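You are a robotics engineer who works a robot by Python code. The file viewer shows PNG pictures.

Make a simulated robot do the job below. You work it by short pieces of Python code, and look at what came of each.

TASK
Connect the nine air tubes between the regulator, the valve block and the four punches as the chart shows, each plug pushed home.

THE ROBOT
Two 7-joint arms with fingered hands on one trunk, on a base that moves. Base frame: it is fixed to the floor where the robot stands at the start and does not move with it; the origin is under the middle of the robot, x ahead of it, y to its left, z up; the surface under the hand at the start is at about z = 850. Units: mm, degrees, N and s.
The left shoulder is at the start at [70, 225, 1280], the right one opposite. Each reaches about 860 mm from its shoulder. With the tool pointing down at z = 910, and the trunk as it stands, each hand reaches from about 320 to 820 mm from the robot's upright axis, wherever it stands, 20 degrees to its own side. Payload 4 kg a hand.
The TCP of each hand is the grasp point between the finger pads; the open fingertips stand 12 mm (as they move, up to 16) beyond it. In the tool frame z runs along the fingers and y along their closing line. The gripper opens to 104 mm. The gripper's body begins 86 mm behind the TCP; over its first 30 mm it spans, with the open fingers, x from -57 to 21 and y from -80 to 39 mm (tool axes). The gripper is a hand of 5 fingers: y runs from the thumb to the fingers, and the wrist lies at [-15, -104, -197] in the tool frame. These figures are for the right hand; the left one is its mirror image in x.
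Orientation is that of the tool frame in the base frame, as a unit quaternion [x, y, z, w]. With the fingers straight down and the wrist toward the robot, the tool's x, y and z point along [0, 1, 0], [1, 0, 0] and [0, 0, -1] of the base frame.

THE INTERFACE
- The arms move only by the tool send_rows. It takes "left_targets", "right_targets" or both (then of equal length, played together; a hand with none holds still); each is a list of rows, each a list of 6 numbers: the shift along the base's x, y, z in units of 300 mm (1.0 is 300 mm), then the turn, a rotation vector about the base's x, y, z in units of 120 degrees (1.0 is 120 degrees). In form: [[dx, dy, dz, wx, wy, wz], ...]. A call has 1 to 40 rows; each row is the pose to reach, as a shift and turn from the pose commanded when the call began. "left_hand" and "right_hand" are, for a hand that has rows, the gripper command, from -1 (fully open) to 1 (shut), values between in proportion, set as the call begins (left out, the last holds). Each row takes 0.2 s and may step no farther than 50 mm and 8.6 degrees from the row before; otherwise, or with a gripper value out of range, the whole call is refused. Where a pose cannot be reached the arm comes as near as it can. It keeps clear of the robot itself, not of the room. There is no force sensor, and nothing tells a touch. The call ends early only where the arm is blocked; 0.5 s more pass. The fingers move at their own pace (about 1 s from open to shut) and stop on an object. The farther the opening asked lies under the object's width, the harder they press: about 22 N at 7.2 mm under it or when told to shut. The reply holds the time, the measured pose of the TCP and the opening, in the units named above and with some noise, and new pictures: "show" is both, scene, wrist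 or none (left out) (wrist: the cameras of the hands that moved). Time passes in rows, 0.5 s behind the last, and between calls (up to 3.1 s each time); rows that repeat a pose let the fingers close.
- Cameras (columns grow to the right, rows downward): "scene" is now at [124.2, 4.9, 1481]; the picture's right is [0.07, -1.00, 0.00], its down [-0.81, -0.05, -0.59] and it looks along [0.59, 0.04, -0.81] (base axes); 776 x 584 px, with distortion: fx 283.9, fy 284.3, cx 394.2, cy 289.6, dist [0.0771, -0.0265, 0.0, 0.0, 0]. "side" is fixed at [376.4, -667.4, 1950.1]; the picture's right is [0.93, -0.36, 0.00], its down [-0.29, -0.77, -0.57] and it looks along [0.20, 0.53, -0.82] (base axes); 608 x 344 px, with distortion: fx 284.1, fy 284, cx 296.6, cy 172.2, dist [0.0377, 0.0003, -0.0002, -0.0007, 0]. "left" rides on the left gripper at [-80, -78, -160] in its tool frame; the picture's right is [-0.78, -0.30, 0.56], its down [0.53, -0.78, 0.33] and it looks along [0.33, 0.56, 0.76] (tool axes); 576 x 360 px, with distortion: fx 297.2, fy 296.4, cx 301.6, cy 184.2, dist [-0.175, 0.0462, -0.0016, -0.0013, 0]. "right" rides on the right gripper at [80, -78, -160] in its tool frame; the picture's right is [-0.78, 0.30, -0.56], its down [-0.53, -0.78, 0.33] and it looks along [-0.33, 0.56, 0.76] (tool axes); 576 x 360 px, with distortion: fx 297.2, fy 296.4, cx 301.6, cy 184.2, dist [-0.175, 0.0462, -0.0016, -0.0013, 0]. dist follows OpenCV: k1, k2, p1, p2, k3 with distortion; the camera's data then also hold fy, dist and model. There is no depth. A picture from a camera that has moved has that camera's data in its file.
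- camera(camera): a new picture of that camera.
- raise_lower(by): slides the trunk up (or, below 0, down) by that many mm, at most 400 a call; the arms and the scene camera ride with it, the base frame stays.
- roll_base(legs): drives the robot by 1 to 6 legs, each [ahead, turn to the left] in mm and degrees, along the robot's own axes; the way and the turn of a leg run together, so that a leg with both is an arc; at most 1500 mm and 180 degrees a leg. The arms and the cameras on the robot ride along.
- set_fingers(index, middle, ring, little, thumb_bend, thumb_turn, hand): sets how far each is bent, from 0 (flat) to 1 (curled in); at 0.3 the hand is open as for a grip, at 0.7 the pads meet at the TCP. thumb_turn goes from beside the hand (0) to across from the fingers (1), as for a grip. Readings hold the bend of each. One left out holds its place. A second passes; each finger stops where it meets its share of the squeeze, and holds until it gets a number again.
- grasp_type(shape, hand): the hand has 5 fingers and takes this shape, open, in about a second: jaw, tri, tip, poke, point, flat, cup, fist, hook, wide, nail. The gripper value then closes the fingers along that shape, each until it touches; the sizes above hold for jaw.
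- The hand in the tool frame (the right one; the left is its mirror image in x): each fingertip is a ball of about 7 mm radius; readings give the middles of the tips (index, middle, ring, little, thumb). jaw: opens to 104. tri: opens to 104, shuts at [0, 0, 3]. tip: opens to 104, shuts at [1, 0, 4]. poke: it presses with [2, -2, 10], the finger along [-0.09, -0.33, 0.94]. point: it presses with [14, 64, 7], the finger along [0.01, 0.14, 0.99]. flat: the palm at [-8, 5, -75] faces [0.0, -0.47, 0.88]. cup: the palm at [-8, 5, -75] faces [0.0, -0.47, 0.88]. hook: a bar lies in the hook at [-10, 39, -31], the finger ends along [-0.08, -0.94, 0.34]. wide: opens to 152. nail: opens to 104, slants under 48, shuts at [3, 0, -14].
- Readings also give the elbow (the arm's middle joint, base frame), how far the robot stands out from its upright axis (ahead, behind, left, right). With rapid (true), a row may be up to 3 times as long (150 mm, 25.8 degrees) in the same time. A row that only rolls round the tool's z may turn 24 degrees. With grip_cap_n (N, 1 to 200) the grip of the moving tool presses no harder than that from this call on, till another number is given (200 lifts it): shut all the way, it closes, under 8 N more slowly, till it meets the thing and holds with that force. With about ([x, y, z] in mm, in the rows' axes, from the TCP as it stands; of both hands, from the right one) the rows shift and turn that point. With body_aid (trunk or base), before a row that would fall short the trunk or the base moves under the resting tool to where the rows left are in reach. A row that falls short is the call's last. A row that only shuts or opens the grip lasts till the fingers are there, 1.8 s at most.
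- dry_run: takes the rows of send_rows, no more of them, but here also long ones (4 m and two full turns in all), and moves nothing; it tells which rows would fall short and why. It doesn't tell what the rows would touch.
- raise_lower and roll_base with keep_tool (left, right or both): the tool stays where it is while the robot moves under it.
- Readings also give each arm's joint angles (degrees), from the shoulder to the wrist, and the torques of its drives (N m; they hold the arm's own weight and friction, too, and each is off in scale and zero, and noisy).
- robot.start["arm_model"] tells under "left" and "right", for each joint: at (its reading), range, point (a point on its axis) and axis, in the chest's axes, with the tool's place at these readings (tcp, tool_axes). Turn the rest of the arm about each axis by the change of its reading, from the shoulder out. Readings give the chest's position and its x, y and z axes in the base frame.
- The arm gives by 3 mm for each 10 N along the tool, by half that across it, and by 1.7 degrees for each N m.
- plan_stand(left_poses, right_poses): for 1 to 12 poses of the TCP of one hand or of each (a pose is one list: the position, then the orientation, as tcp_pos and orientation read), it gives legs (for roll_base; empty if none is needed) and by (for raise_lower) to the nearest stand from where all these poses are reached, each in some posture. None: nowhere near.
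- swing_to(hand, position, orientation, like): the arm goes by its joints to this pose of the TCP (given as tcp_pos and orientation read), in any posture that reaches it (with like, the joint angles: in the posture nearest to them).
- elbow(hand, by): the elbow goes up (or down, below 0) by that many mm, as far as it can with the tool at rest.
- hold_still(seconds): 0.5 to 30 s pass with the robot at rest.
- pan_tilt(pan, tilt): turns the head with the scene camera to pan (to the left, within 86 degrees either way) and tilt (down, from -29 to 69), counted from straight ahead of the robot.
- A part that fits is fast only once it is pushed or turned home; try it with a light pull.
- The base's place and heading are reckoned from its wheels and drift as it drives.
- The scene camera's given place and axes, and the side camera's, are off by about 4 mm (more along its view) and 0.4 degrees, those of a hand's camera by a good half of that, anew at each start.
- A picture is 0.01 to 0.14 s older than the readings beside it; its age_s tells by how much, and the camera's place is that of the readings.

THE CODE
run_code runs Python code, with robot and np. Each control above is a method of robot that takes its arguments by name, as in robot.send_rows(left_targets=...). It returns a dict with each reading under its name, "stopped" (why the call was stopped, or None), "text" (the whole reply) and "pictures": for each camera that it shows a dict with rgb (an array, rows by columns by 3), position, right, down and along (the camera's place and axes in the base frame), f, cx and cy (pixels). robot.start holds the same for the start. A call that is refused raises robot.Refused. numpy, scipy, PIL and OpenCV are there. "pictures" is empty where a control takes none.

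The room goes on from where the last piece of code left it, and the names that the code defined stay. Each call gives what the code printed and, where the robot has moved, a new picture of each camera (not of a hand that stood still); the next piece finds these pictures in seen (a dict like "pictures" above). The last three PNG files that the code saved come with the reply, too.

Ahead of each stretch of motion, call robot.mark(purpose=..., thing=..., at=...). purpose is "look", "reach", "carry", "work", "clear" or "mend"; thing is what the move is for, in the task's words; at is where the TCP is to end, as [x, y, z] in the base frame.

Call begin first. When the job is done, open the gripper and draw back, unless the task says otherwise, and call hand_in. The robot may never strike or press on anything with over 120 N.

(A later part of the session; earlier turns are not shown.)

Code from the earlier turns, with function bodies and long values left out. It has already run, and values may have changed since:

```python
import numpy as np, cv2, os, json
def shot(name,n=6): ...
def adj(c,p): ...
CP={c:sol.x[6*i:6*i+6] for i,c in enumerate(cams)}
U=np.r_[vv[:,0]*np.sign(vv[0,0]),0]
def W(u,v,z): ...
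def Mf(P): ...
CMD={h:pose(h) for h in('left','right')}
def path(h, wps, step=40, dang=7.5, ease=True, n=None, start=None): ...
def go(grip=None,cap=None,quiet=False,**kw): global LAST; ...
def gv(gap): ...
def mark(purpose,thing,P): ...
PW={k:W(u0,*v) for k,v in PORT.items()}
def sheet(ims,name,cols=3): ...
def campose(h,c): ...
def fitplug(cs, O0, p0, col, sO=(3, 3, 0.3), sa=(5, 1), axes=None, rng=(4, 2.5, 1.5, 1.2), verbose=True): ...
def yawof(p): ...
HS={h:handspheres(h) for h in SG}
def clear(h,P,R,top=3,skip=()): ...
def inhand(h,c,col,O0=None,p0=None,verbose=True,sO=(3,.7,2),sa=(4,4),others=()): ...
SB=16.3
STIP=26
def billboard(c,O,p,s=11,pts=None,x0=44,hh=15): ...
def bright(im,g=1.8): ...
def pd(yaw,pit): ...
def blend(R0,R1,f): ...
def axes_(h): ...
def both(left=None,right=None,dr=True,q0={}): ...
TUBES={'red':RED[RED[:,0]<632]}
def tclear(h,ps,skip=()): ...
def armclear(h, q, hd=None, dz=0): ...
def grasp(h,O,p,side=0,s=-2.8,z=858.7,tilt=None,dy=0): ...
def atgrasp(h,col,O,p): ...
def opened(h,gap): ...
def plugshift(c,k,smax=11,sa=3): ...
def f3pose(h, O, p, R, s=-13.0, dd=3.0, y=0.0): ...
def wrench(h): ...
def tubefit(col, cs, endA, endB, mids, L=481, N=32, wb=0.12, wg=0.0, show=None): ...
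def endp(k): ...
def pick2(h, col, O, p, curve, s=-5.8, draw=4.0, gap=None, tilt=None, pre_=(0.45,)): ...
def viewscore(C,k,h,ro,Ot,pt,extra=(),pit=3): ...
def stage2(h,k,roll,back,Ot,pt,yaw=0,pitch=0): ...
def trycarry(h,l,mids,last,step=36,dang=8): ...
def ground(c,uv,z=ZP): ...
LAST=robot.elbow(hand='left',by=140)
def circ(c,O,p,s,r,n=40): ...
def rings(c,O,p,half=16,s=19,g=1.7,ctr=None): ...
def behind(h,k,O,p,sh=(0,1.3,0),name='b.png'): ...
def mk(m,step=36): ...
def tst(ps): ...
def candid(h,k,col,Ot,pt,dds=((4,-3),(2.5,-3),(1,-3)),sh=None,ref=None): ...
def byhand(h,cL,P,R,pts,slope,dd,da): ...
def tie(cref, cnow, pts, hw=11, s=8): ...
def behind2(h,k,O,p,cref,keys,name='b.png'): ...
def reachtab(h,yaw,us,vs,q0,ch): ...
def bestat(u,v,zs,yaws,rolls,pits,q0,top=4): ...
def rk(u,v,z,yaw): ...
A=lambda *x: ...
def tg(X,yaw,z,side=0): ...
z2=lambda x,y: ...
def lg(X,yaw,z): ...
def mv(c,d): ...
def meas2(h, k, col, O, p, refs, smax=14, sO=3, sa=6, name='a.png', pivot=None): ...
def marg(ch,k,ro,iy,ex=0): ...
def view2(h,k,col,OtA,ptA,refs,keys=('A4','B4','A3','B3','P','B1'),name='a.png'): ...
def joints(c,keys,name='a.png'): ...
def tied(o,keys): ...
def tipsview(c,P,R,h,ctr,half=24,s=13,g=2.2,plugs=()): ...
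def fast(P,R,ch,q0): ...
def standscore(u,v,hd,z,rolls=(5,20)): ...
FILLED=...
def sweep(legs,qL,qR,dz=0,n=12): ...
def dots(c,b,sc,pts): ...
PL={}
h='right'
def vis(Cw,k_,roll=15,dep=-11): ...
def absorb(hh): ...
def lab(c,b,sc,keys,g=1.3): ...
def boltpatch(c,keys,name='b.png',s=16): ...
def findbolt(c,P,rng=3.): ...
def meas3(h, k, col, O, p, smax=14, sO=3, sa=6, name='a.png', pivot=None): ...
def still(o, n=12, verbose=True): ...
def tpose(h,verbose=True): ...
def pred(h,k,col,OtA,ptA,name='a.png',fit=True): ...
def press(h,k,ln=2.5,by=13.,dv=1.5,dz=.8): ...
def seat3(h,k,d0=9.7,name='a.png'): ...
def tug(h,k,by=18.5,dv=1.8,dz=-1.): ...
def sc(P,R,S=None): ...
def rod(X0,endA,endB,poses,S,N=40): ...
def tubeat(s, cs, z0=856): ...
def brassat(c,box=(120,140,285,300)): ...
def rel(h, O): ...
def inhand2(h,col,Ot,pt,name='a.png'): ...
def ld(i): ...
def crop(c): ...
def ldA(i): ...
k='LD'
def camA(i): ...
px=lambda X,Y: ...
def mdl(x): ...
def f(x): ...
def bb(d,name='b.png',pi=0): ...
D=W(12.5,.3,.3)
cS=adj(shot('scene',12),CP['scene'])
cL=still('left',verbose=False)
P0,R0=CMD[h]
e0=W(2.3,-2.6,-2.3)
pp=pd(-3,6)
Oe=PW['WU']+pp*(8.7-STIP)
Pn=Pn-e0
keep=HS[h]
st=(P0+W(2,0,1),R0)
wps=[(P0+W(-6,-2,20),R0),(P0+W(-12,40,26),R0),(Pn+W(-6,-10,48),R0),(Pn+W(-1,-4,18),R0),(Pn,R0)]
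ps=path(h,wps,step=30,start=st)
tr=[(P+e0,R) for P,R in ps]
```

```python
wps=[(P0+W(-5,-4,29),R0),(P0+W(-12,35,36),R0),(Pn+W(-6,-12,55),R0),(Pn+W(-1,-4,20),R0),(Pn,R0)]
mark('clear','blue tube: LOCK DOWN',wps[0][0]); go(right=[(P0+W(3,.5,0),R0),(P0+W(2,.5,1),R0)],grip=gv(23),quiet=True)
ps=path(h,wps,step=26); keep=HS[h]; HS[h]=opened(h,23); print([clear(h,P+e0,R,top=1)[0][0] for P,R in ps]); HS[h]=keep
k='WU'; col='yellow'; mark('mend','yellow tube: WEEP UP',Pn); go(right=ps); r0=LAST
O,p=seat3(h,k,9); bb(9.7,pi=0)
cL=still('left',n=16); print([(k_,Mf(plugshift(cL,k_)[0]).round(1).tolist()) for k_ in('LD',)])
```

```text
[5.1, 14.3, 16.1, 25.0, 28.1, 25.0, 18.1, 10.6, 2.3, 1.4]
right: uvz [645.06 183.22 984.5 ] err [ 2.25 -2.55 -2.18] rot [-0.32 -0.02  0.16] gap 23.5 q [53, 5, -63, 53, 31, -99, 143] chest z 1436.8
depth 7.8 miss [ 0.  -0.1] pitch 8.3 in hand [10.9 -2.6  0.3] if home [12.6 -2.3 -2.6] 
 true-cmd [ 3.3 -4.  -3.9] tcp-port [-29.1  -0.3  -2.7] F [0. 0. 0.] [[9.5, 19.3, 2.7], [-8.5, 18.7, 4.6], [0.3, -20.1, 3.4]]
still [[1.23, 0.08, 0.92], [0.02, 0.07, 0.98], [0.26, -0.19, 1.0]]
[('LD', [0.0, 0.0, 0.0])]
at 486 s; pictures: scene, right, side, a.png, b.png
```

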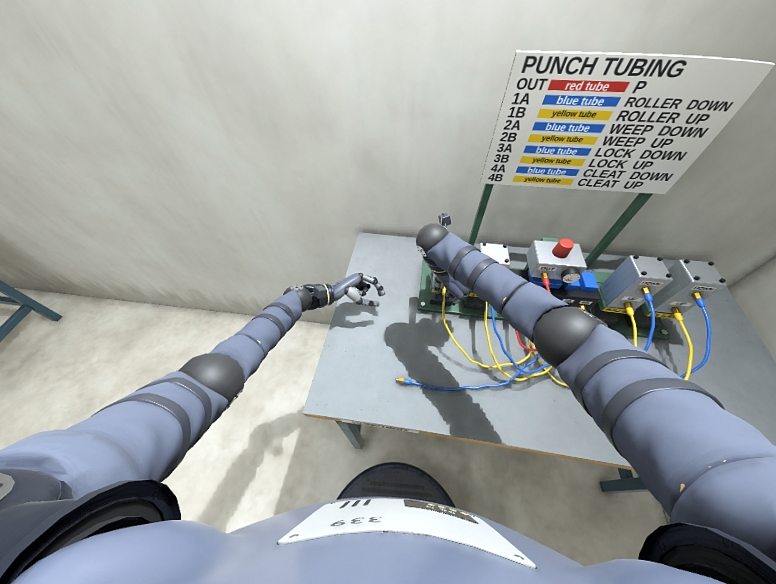

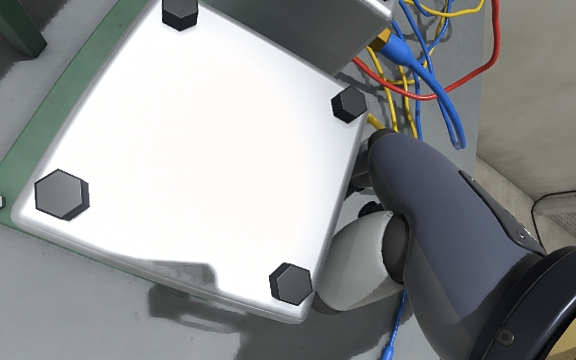

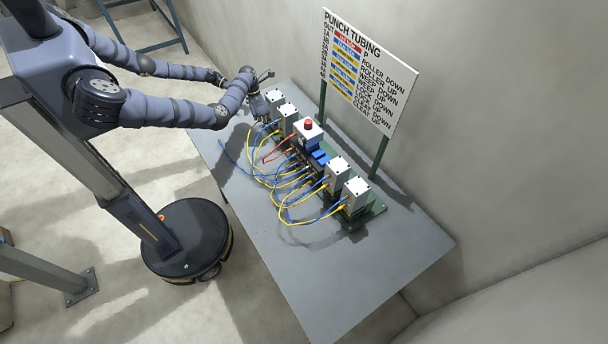

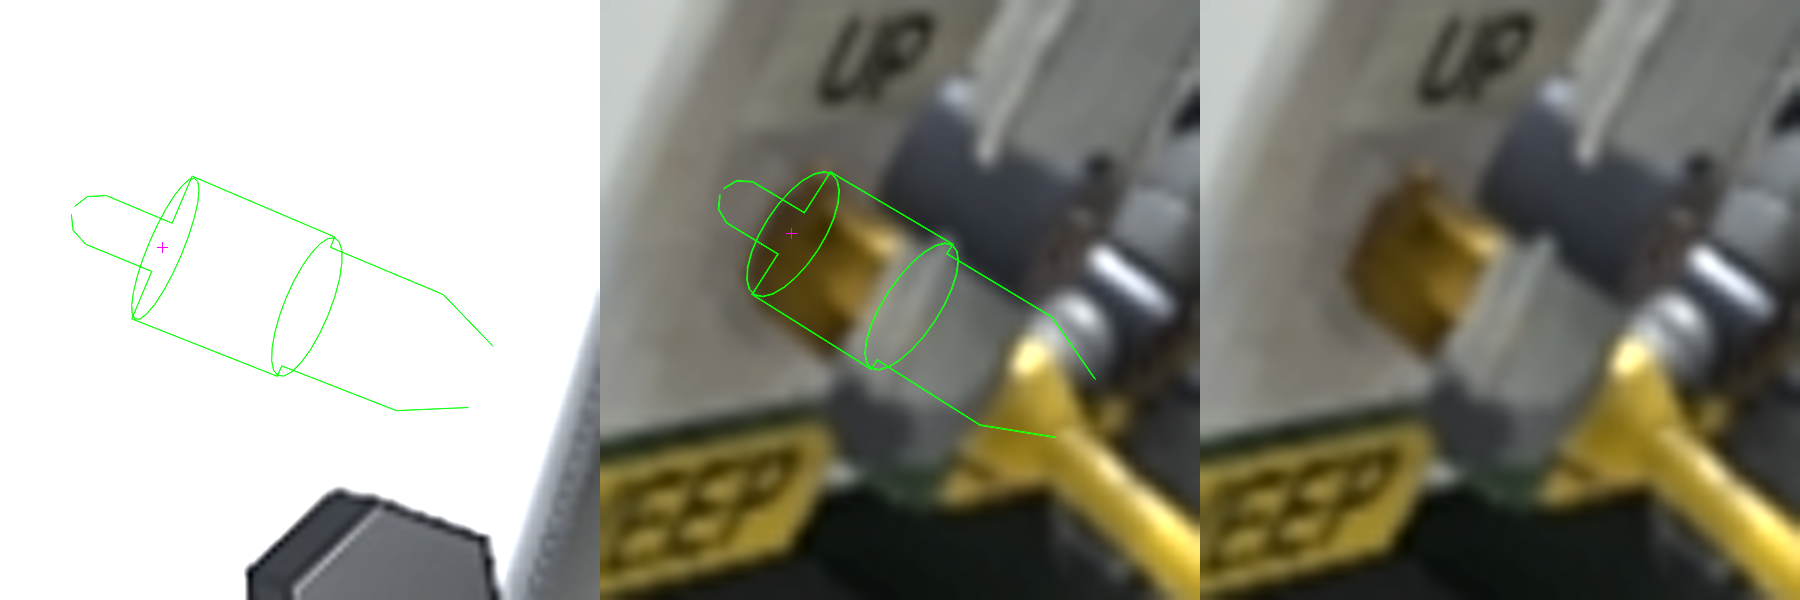

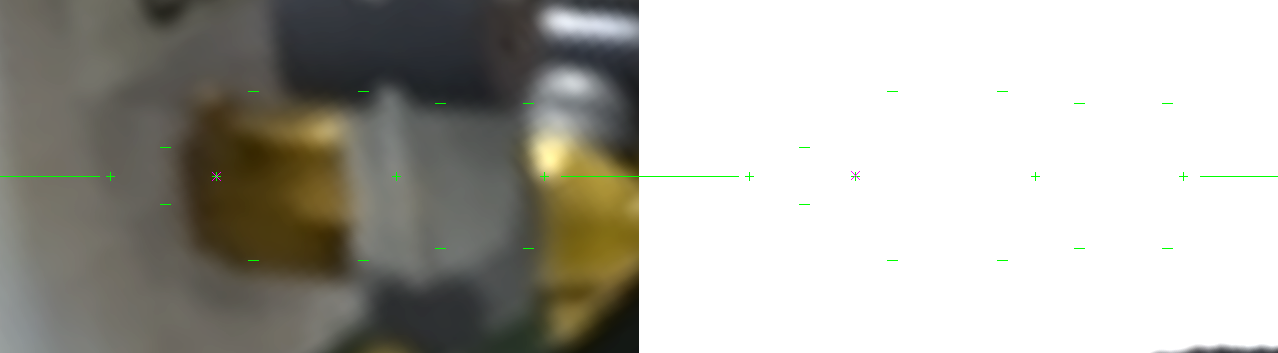

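```python
P0,R0=CMD[h]; P1=P0+W(-1,1.8,.5); mark('mend','yellow tube: WEEP UP',P1+W(2,-1.3,4)); go(right=[(P1,R0)]*2,grip=1); print(LAST[h+'_fingertips'])
go(right=[(P1+W(.8,-.6,2),R0),(P1+W(2,-1.3,4),R0)])
O,p=seat3(h,k,8.5); bb(9.7,pi=0)
```

```text
right: uvz [643.75 185.49 984.6 ] err [ 1.94 -2.08 -2.58] rot [-0.23 -0.15  0.15] gap 4.4 q [53, 5, -63, 54, 31, -100, 143] chest z 1436.8
[[9.1, 14.0, 4.2], [-9.6, 9.6, 5.8], [-24.7, -7.6, -55.7], [-36.6, -8.7, -61.9], [-0.1, -12.2, 4.3]]
right: uvz [644.26 185.05 987.8 ] err [ 0.46 -1.21 -3.38] rot [-0.21 -0.04  0.17] gap 5.2 q [53, 6, -62, 54, 31, -100, 143] chest z 1436.7
depth 8.0 miss [ 0.  -0.1] pitch 8.7 in hand [12.  -0.6  4.4] if home [13.4 -0.3  1.4] 
 true-cmd [ 1.7 -3.4 -4. ] tcp-port [-29.7   0.8   1.6] F [ 1.8 -1.1  2.7] [[7.4, 12.1, 3.2], [-9.6, 8.7, 4.3], [-0.8, -11.0, 2.8]]
at 488 s; pictures: scene, right, side, a.png, b.png
```

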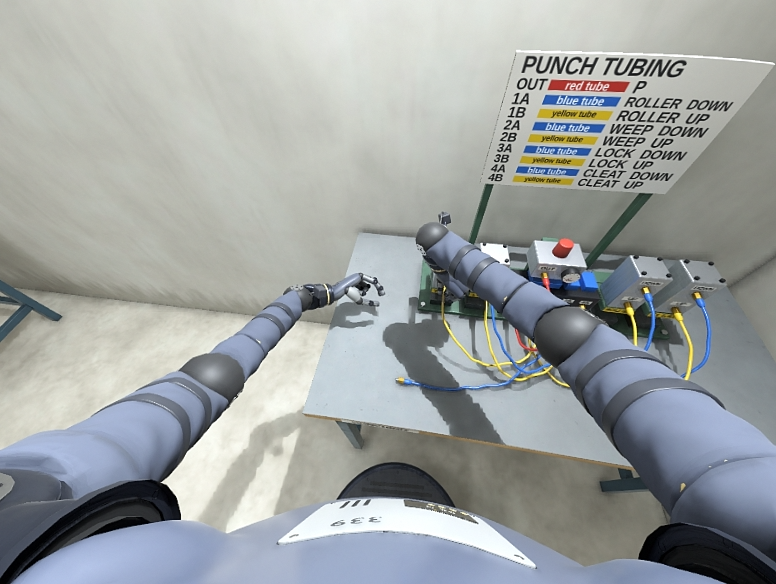

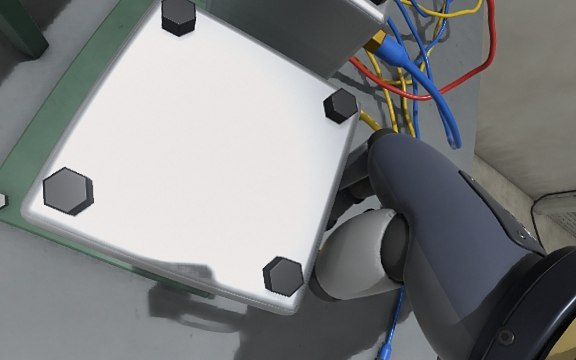

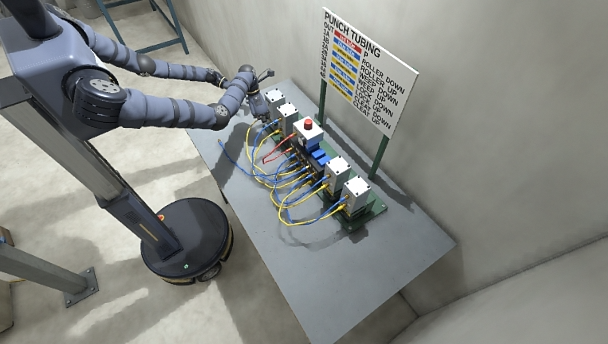

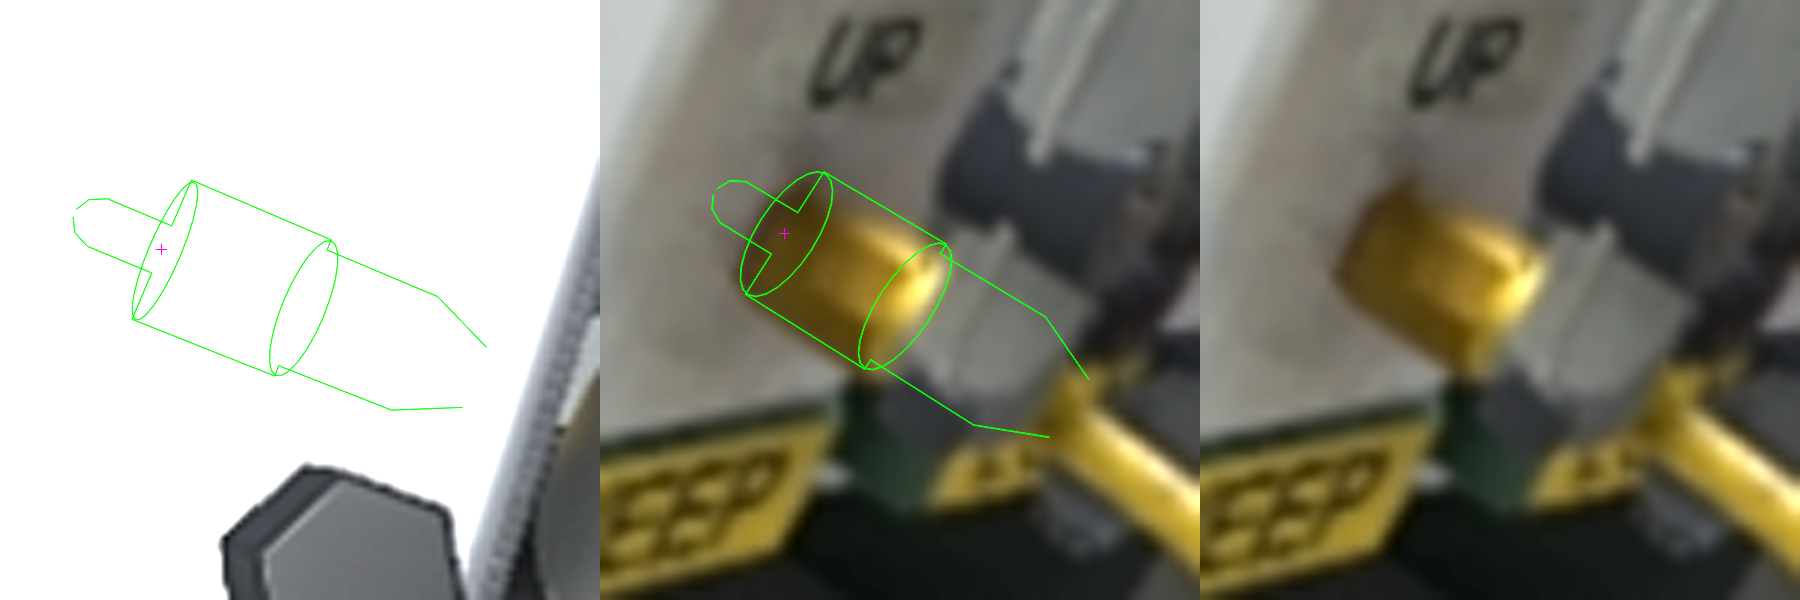

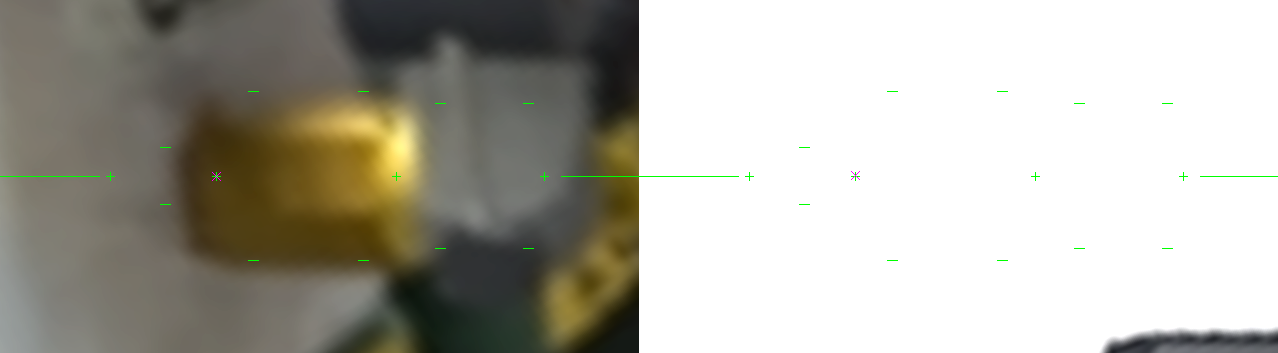

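```python
P0,R0=CMD[h]; D=W(12,1.2,.3); ps=[(P0+f*D,R0) for f in(.25,.5,.77,1)]; print(clear(h,P0+W(1.7+4,-3.4,-4),R0,top=2,skip=('plugWU',)))
mark('work','yellow tube: WEEP UP',ps[-1][0]); go(right=ps); O,p=seat3(h,k); wrench(h); bb(9.7)
```

```text
[(5.8, 'W', 33), (29.3, 'L', 16)]
right: uvz [648.71 184.3  988.2 ] err [-7.1  -3.17 -3.28] rot [-0.33  0.6   0.  ] gap 4.8 q [55, 4, -64, 50, 33, -99, 142] chest z 1436.6
depth 6.3 miss [-0.2  0.5] pitch 7.4 in hand [6.8 0.6 3.5] if home [10.   0.4  1.4] 
 true-cmd [-6.8 -4.3 -4.1] tcp-port [-26.2   1.1   1.8] F [17.5 -3.4  2.1] [[7.3, 12.4, 3.9], [-10.4, 9.3, 5.6], [-1.4, -9.1, 3.1]]
dt [ 9.36  0.88  1.98  0.29 -2.15  3.04  0.39] per N at tcp [ 0.44 -0.06  0.12  0.09 -0.1   0.2   0.03] ratio [ 21. -14.  17.   3.  21.  15.  15.] F [24. -3.  0.] M [-0.2  1.7 -0.2]
at 489 s; pictures: scene, right, side, a.png, b.png
```

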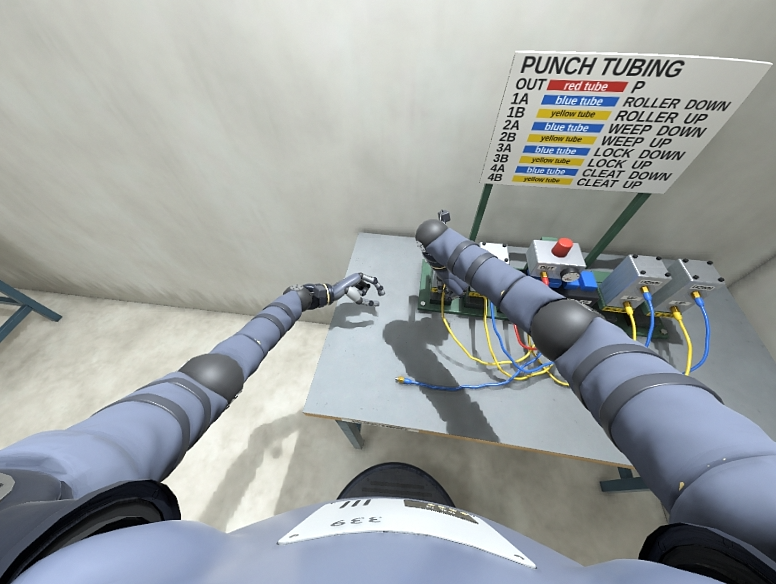

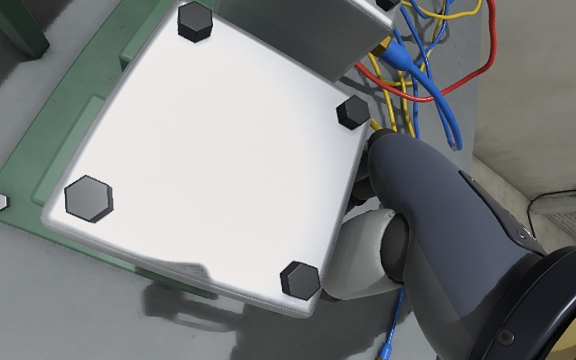

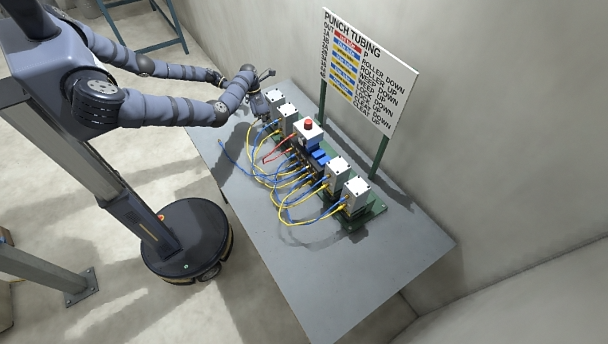

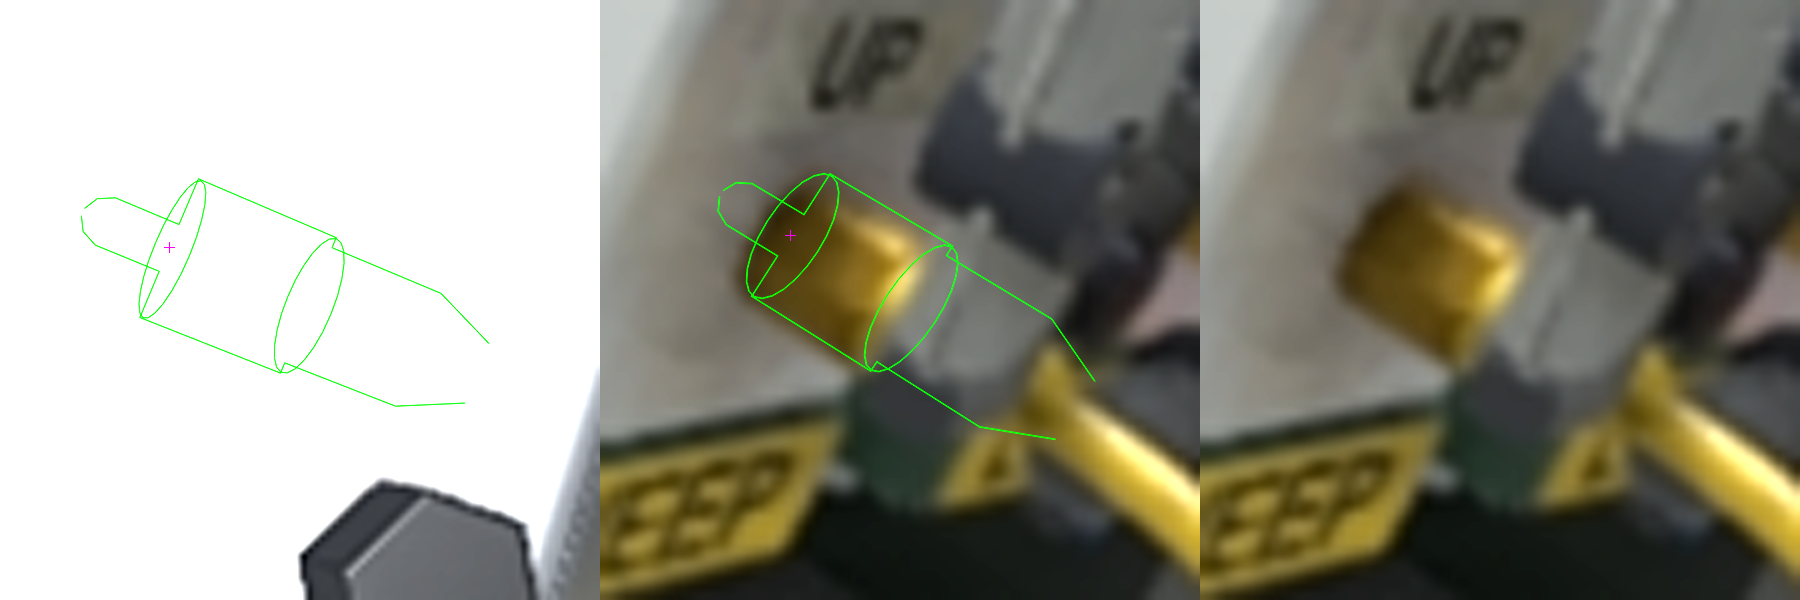

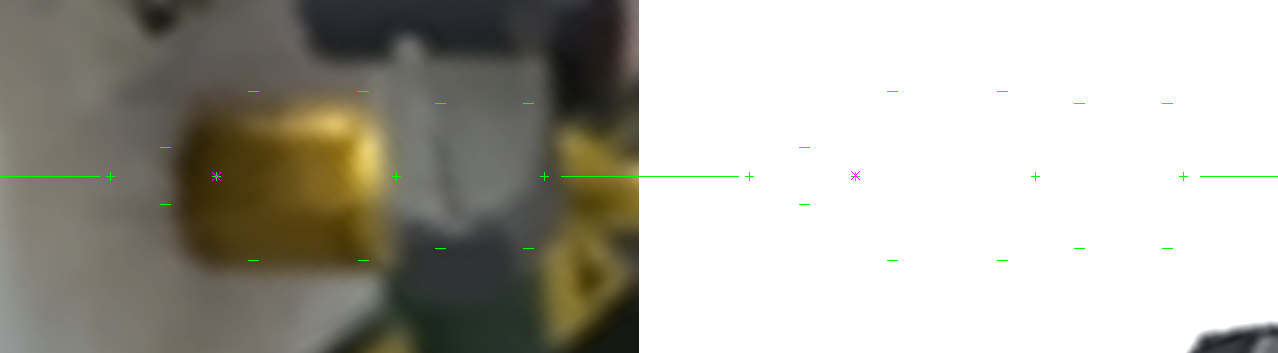

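```python
tug(h,k,16,2.2,-.3); O,p=seat3(h,k); wrench(h); bb(9.7)
```

```text
right: uvz [646.08 184.93 989.2 ] err [ 6.28 -0.34 -1.98] rot [-0.15 -0.38  0.01] gap 4.5 q [54, 6, -64, 56, 32, -100, 144] chest z 1435.5
depth 9.0 miss [ 0.2 -0.5] pitch 9.3 in hand [11.8 -0.7  5.8] if home [12.3 -0.2  2.3] 
 true-cmd [ 6.8 -2.7 -3.2] tcp-port [-28.6   0.4   2.4] F [-7.3  0.5  2.6] [[9.1, 13.1, 2.9], [-10.4, 9.3, 5.6], [-1.2, -9.7, 3.0]]
dt [-1.76 -0.1  -0.48 -0.13  1.02 -1.39 -0.2 ] per N at tcp [ 0.43 -0.07  0.13  0.08 -0.11  0.19  0.03] ratio [-4.  2. -4. -2. -9. -7. -8.] F [-6.  1.  2.] M [ 0.1  0.4 -0.1]
at 490 s; pictures: scene, left, side, a.png, b.png
```

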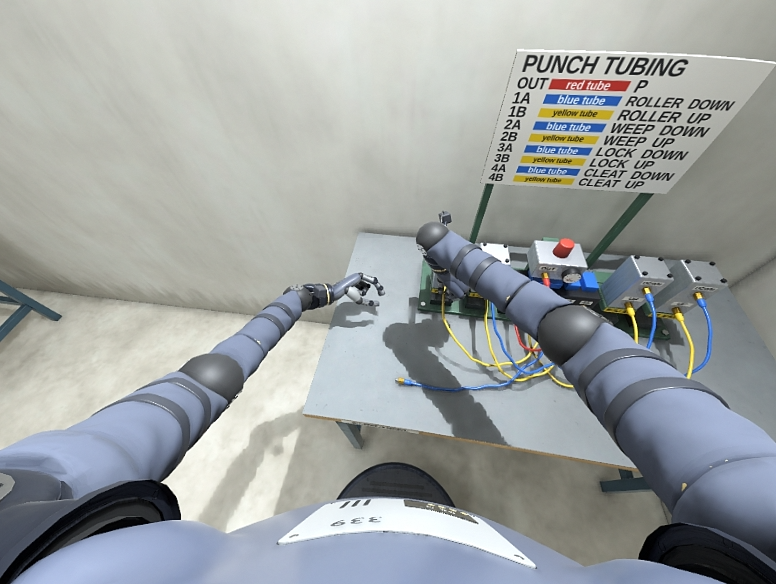

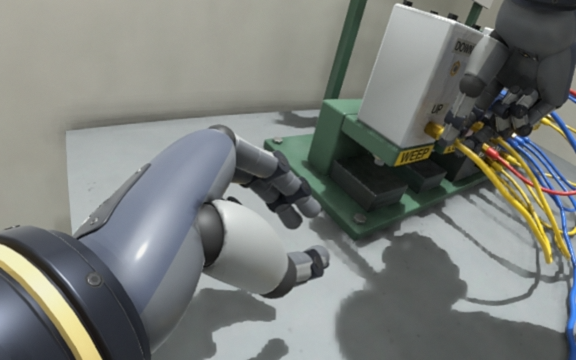

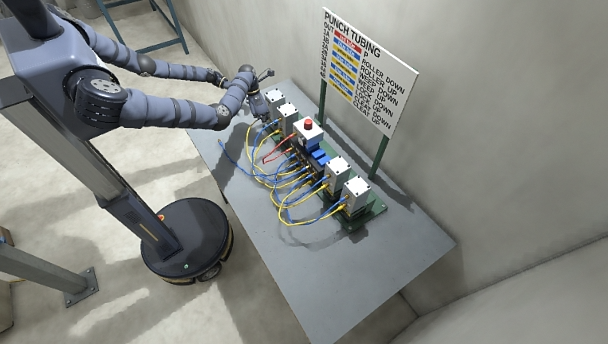

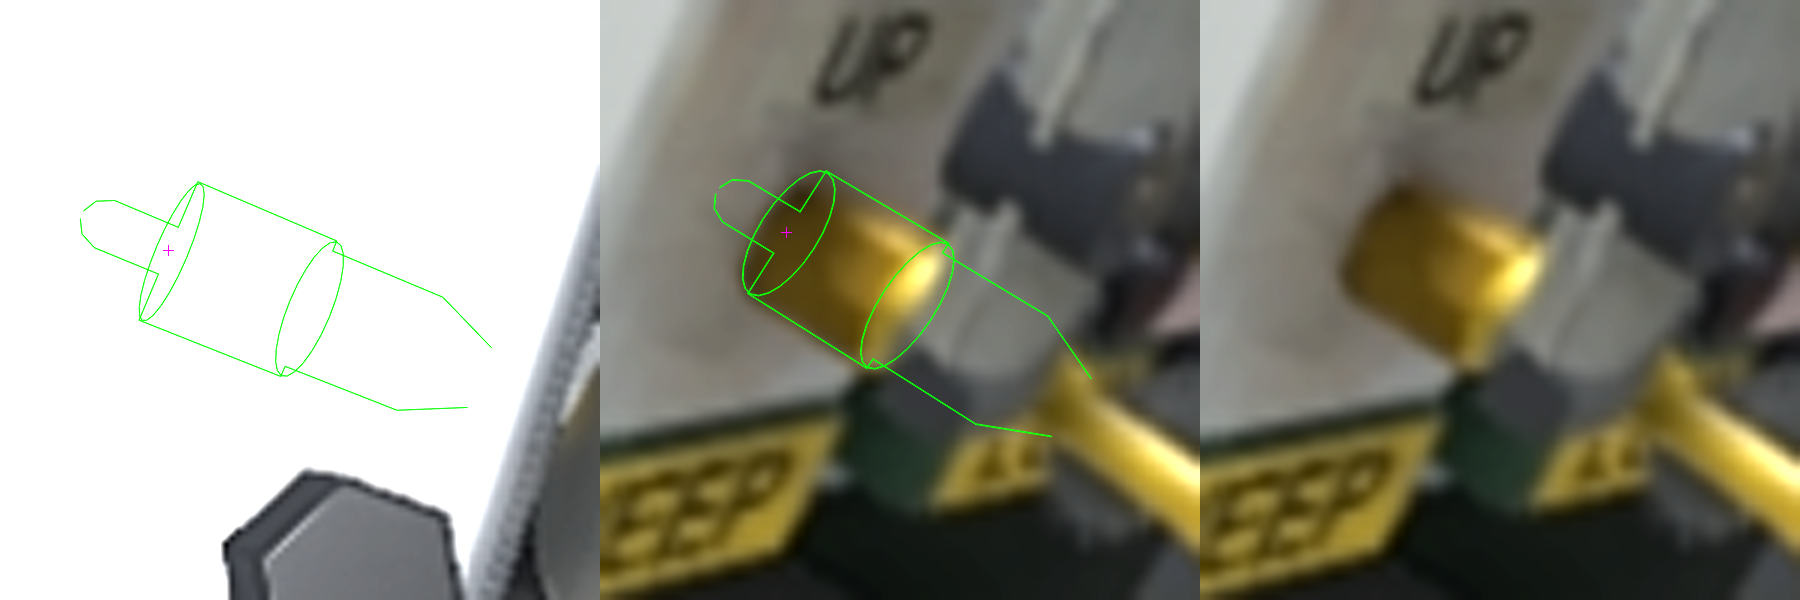

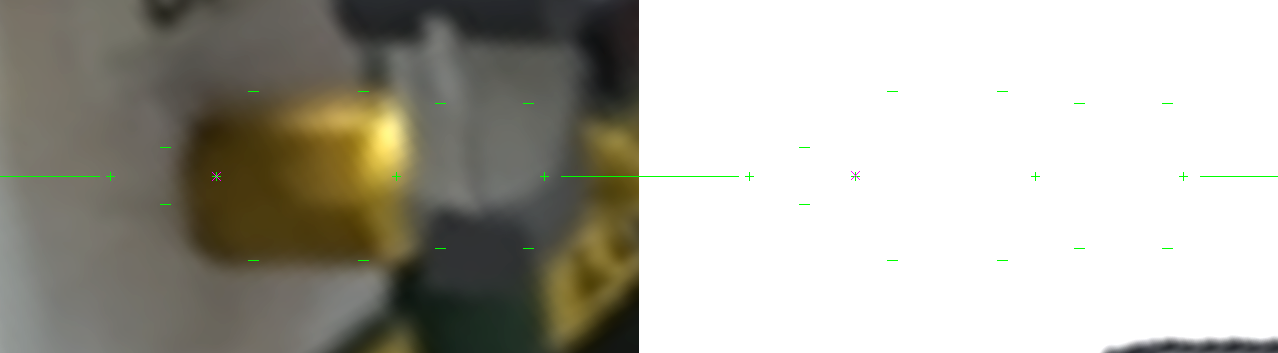

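```python
cS=adj(shot('scene',12),CP['scene']); O,p=fitplug([cS],*PL['bc'],'blue',sO=(3,3,.3),rng=(5,3,1.5,1.2),verbose=False); PL['bc']=(O,p); print(Mf(O),yawof(p))
Gh=grasp(h,O,p,side=-.5,s=-4.8,z=884); P0,R0=CMD[h]
keep=HS[h]; HS[h]=opened(h,21); st=(P0+W(2,0,1),R0)
wps=[(P0+W(-8,-3,24),R0),(W(580,212,1020),blend(R0,Gh[1],.25)),(W(500,250,975),blend(R0,Gh[1],.7)),(W(438,262,915),blend(R0,Gh[1],.98)),Gh]
ps=path(h,wps,step=45,dang=8.2,start=st)
qs=both(right=ps); print(tclear(h,ps)); print([clear(h,P+W(2.5,-3,-3),R,top=1)[0] for P,R in ps[:4]]); HS[h]=keep; print([armclear(h,q)[1] for q in qs['right'][-6:]])
```

```text
[425.61 267.76 858.29] 83.6424892286888
right 14 margin 15 end q [  58   11 -126   96   11  -77  135] clear (9.5, 'plugWU', 24)
arms apart 127 at 8
['every row is in reach']
{'red': (172, 0), 'y3': (237, 0), 'bb': (211, 0), 'y4': (351, 0), 'ba': (336, 0), 'y2': (77, 0), 'y1': (19, 0), 'bc': (20, 13), 'bd': (57, 0)}
[(9.2, 'plugWU', 24), (12.8, 'plugWU', 24), (26.1, 'plugWU', 24), (41.0, 'plugWU', 24)]
[(68, 'y1'), (75, 'y1'), (82, 'bc'), (57, 'bc'), (32, 'bc'), (17, 'bc')]
at 490 s; pictures: scene, side
```

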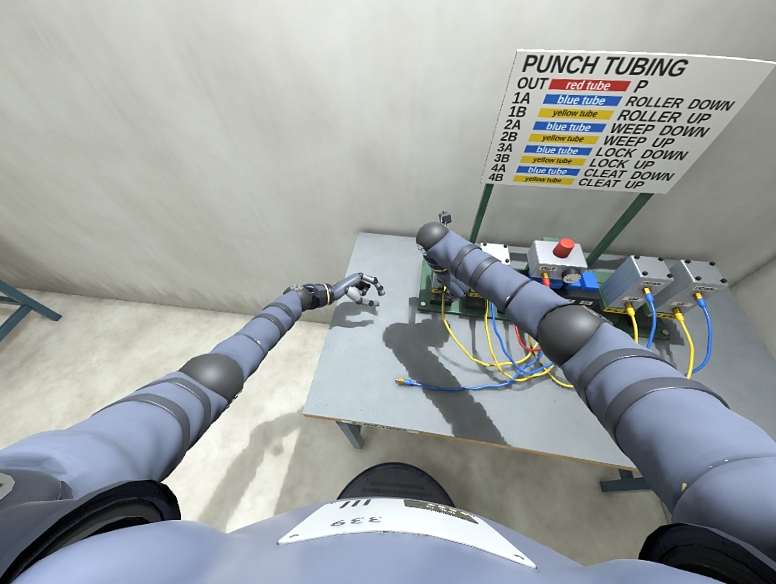

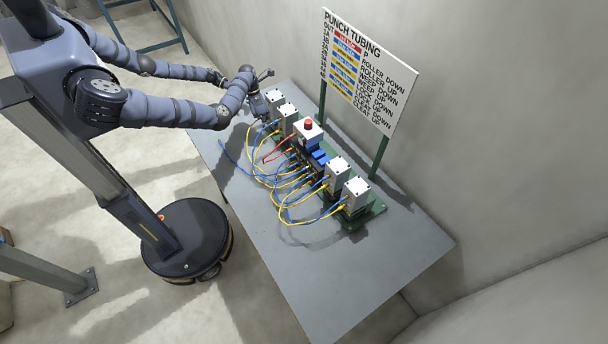

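```python
mark('clear','yellow tube: WEEP UP',wps[0][0]); go(right=[(P0+W(4,.5,-.5),R0),(P0+W(3,.5,0),R0)],grip=gv(20.5),quiet=True)
ps=path(h,wps,step=45,dang=8.2); k='WD'; col='blue'
mark('reach','blue tube: WEEP DOWN',grasp(h,O,p,side=-8.5,s=-4.8,z=861.2)[0]); go(right=ps); print(LAST[h+'_fingertips'])
O,p=atgrasp(h,col,O,p); print(Mf(campose(h,shot(h,1))[0]-CMD[h][0]))
cL=still('left',n=20); cv=dict(cL)
for k_ in('WU','LU','LD','P','OUT'):
    d,O_,p_=plugshift(cL,k_); print(k_,Mf(d).round(1),np.degrees(np.arcsin(p_[2])).round(1))
sheet([bright(billboard(cL,PW[q]-SB*U,U,x0=30,s=9,hh=13,pts=[PW[q]]),1.1) for q in('WU','LU','LD','P','OUT')],'b.png',3)
```

```text
right: uvz [425.73 261.38 882.7 ] err [ 1.3  -0.96 -1.3 ] rot [-0.11 -0.32 -0.21] gap 21.8 q [43, 18, -108, 95, 0, -79, 119] chest z 1435.6
[[8.5, 17.6, 3.8], [-8.1, 17.7, 3.3], [-24.8, -6.2, -55.1], [-36.2, -7.8, -61.8], [0.3, -19.3, 3.4]]
plug [428.14 266.3  858.29] yaw 83.6 in hand [ 5.97 -0.37 25.69] [-0.07  0.19] tips z [np.float64(881.5), np.float64(880.3), np.float64(880.2)]
[ 2.84 -1.88 -0.  ]
still [[0.03, 0.26, 1.0], [0.43, -0.25, 0.99], [0.07, 0.0, 1.0]]
WU [-1.6 -0.2 -1.3] 1.8
LU [-0.4 -0.3  1.1] 1.5
LD [ 0.1 -0.1  1.5] 1.5
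P [-1.  -0.3  0.4] 2.7
OUT [-1.4 -0.3  1.1] 0.1
at 494 s; pictures: scene, right, side, a.png, b.png
```

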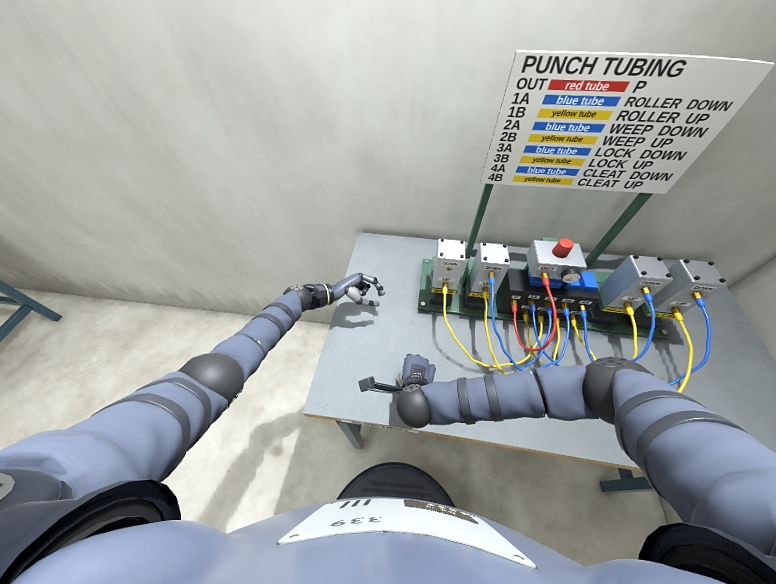

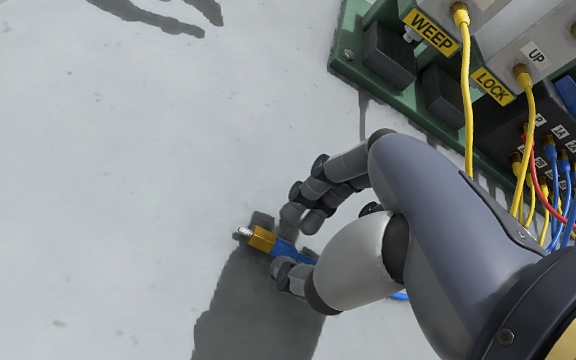

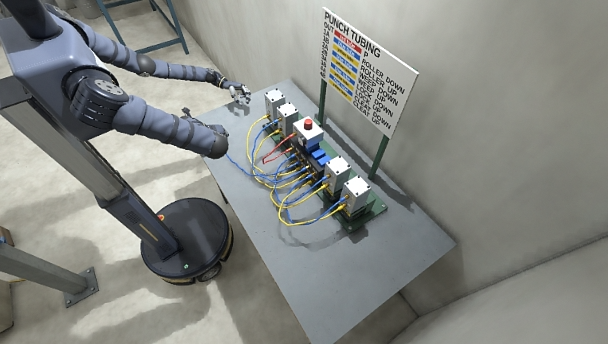

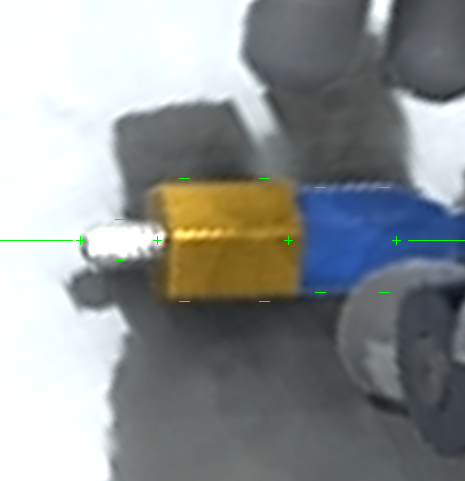

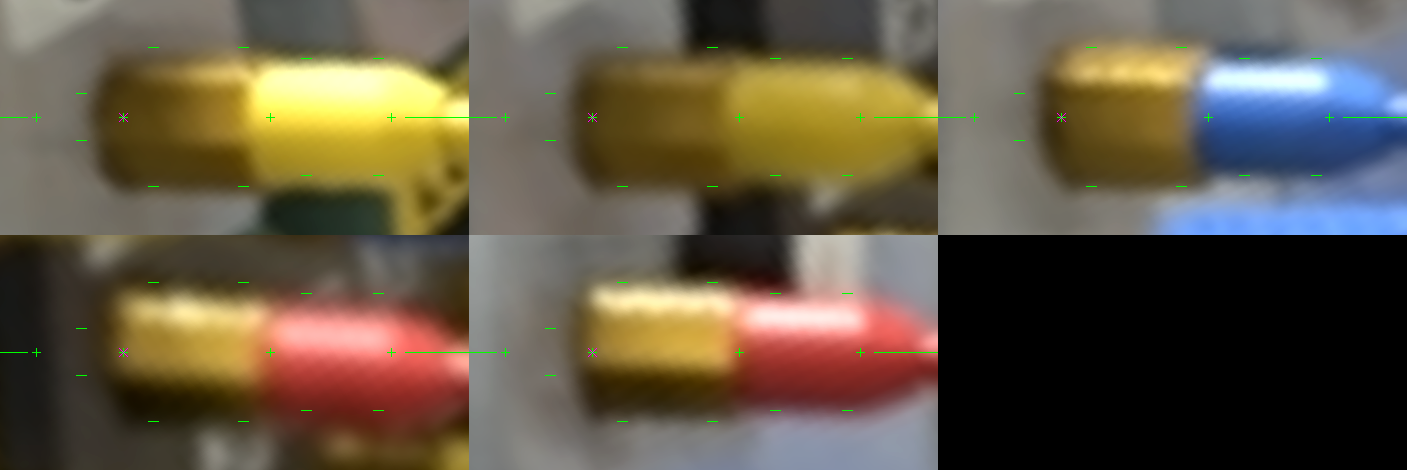

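```python
P,R=campose(h,shot(h,1)); d=CMD[h][0]-P; d[2]=0; O=O+.85*d-.8*p
G2,Ot,pt=pick2(h,col,O,p,[(-.5,869),(-4.5,864.7),(-8.5,861.6)],s=-4.3,draw=5.5)
c=shot(h,6); Ot,pt,O,p=inhand(h,c,col,Ot,pt,sO=(3,3,.5),sa=(8,1)); sheet([crop(ldA(233)),crop(ldA(241)),crop(c)],'b.png',3)
```

```text
right: uvz [419.27 263.14 862.3 ] err [2.7  0.06 0.7 ] rot [ 0.06 -0.77 -0.07] gap 22.6 q [42, 17, -109, 92, -2, -77, 121] chest z 1436.1
right: uvz [414.15 263.23 862.3 ] err [ 3.05 -0.46  0.8 ] rot [-0.07 -0.58 -0.15] gap 14.4 q [41, 16, -109, 92, -3, -78, 121] chest z 1436.0
[0.66, 0.67, 1.0, 1.0, 0.65, 1.0] [[9.2, 13.0, 3.2], [-9.0, 13.3, 2.6], [-25.4, -6.3, -62.4], [-35.9, -6.5, -67.5], [0.3, -9.0, 1.1]]
plug [415.38 268.58 859.1 ] yaw 86.2 pitch 0.2 x [ 2.54  0.16 -0.02 -2.8  -0.4  -0.1 ] sd [0.19 0.24 0.49 0.71 0.88] n [29] cost 15.0
right in hand (p,y,d): joint [5.84 0.16 3.48] dir deg [-2.8 -0.4] | index [ 9.48 13.    2.22] middle [-8.68 13.3   3.53] thumb [ 0.41 -9.    1.06]
plug [415.42 268.59 859.1 ] yaw 86.7 pitch 0.5 x [ 0.02  0.04  0.   -0.5  -0.29 -0.14] sd [0.2  0.24 0.49 0.69 0.89] n [29] cost 14.6
right in hand (p,y,d): joint [5.86 0.2  3.48] dir deg [-3.29 -0.69] | index [ 9.48 13.    2.22] middle [-8.68 13.3   3.53] thumb [ 0.41 -9.    1.06]
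at 496 s; pictures: scene, right, side, a.png, b.png
```

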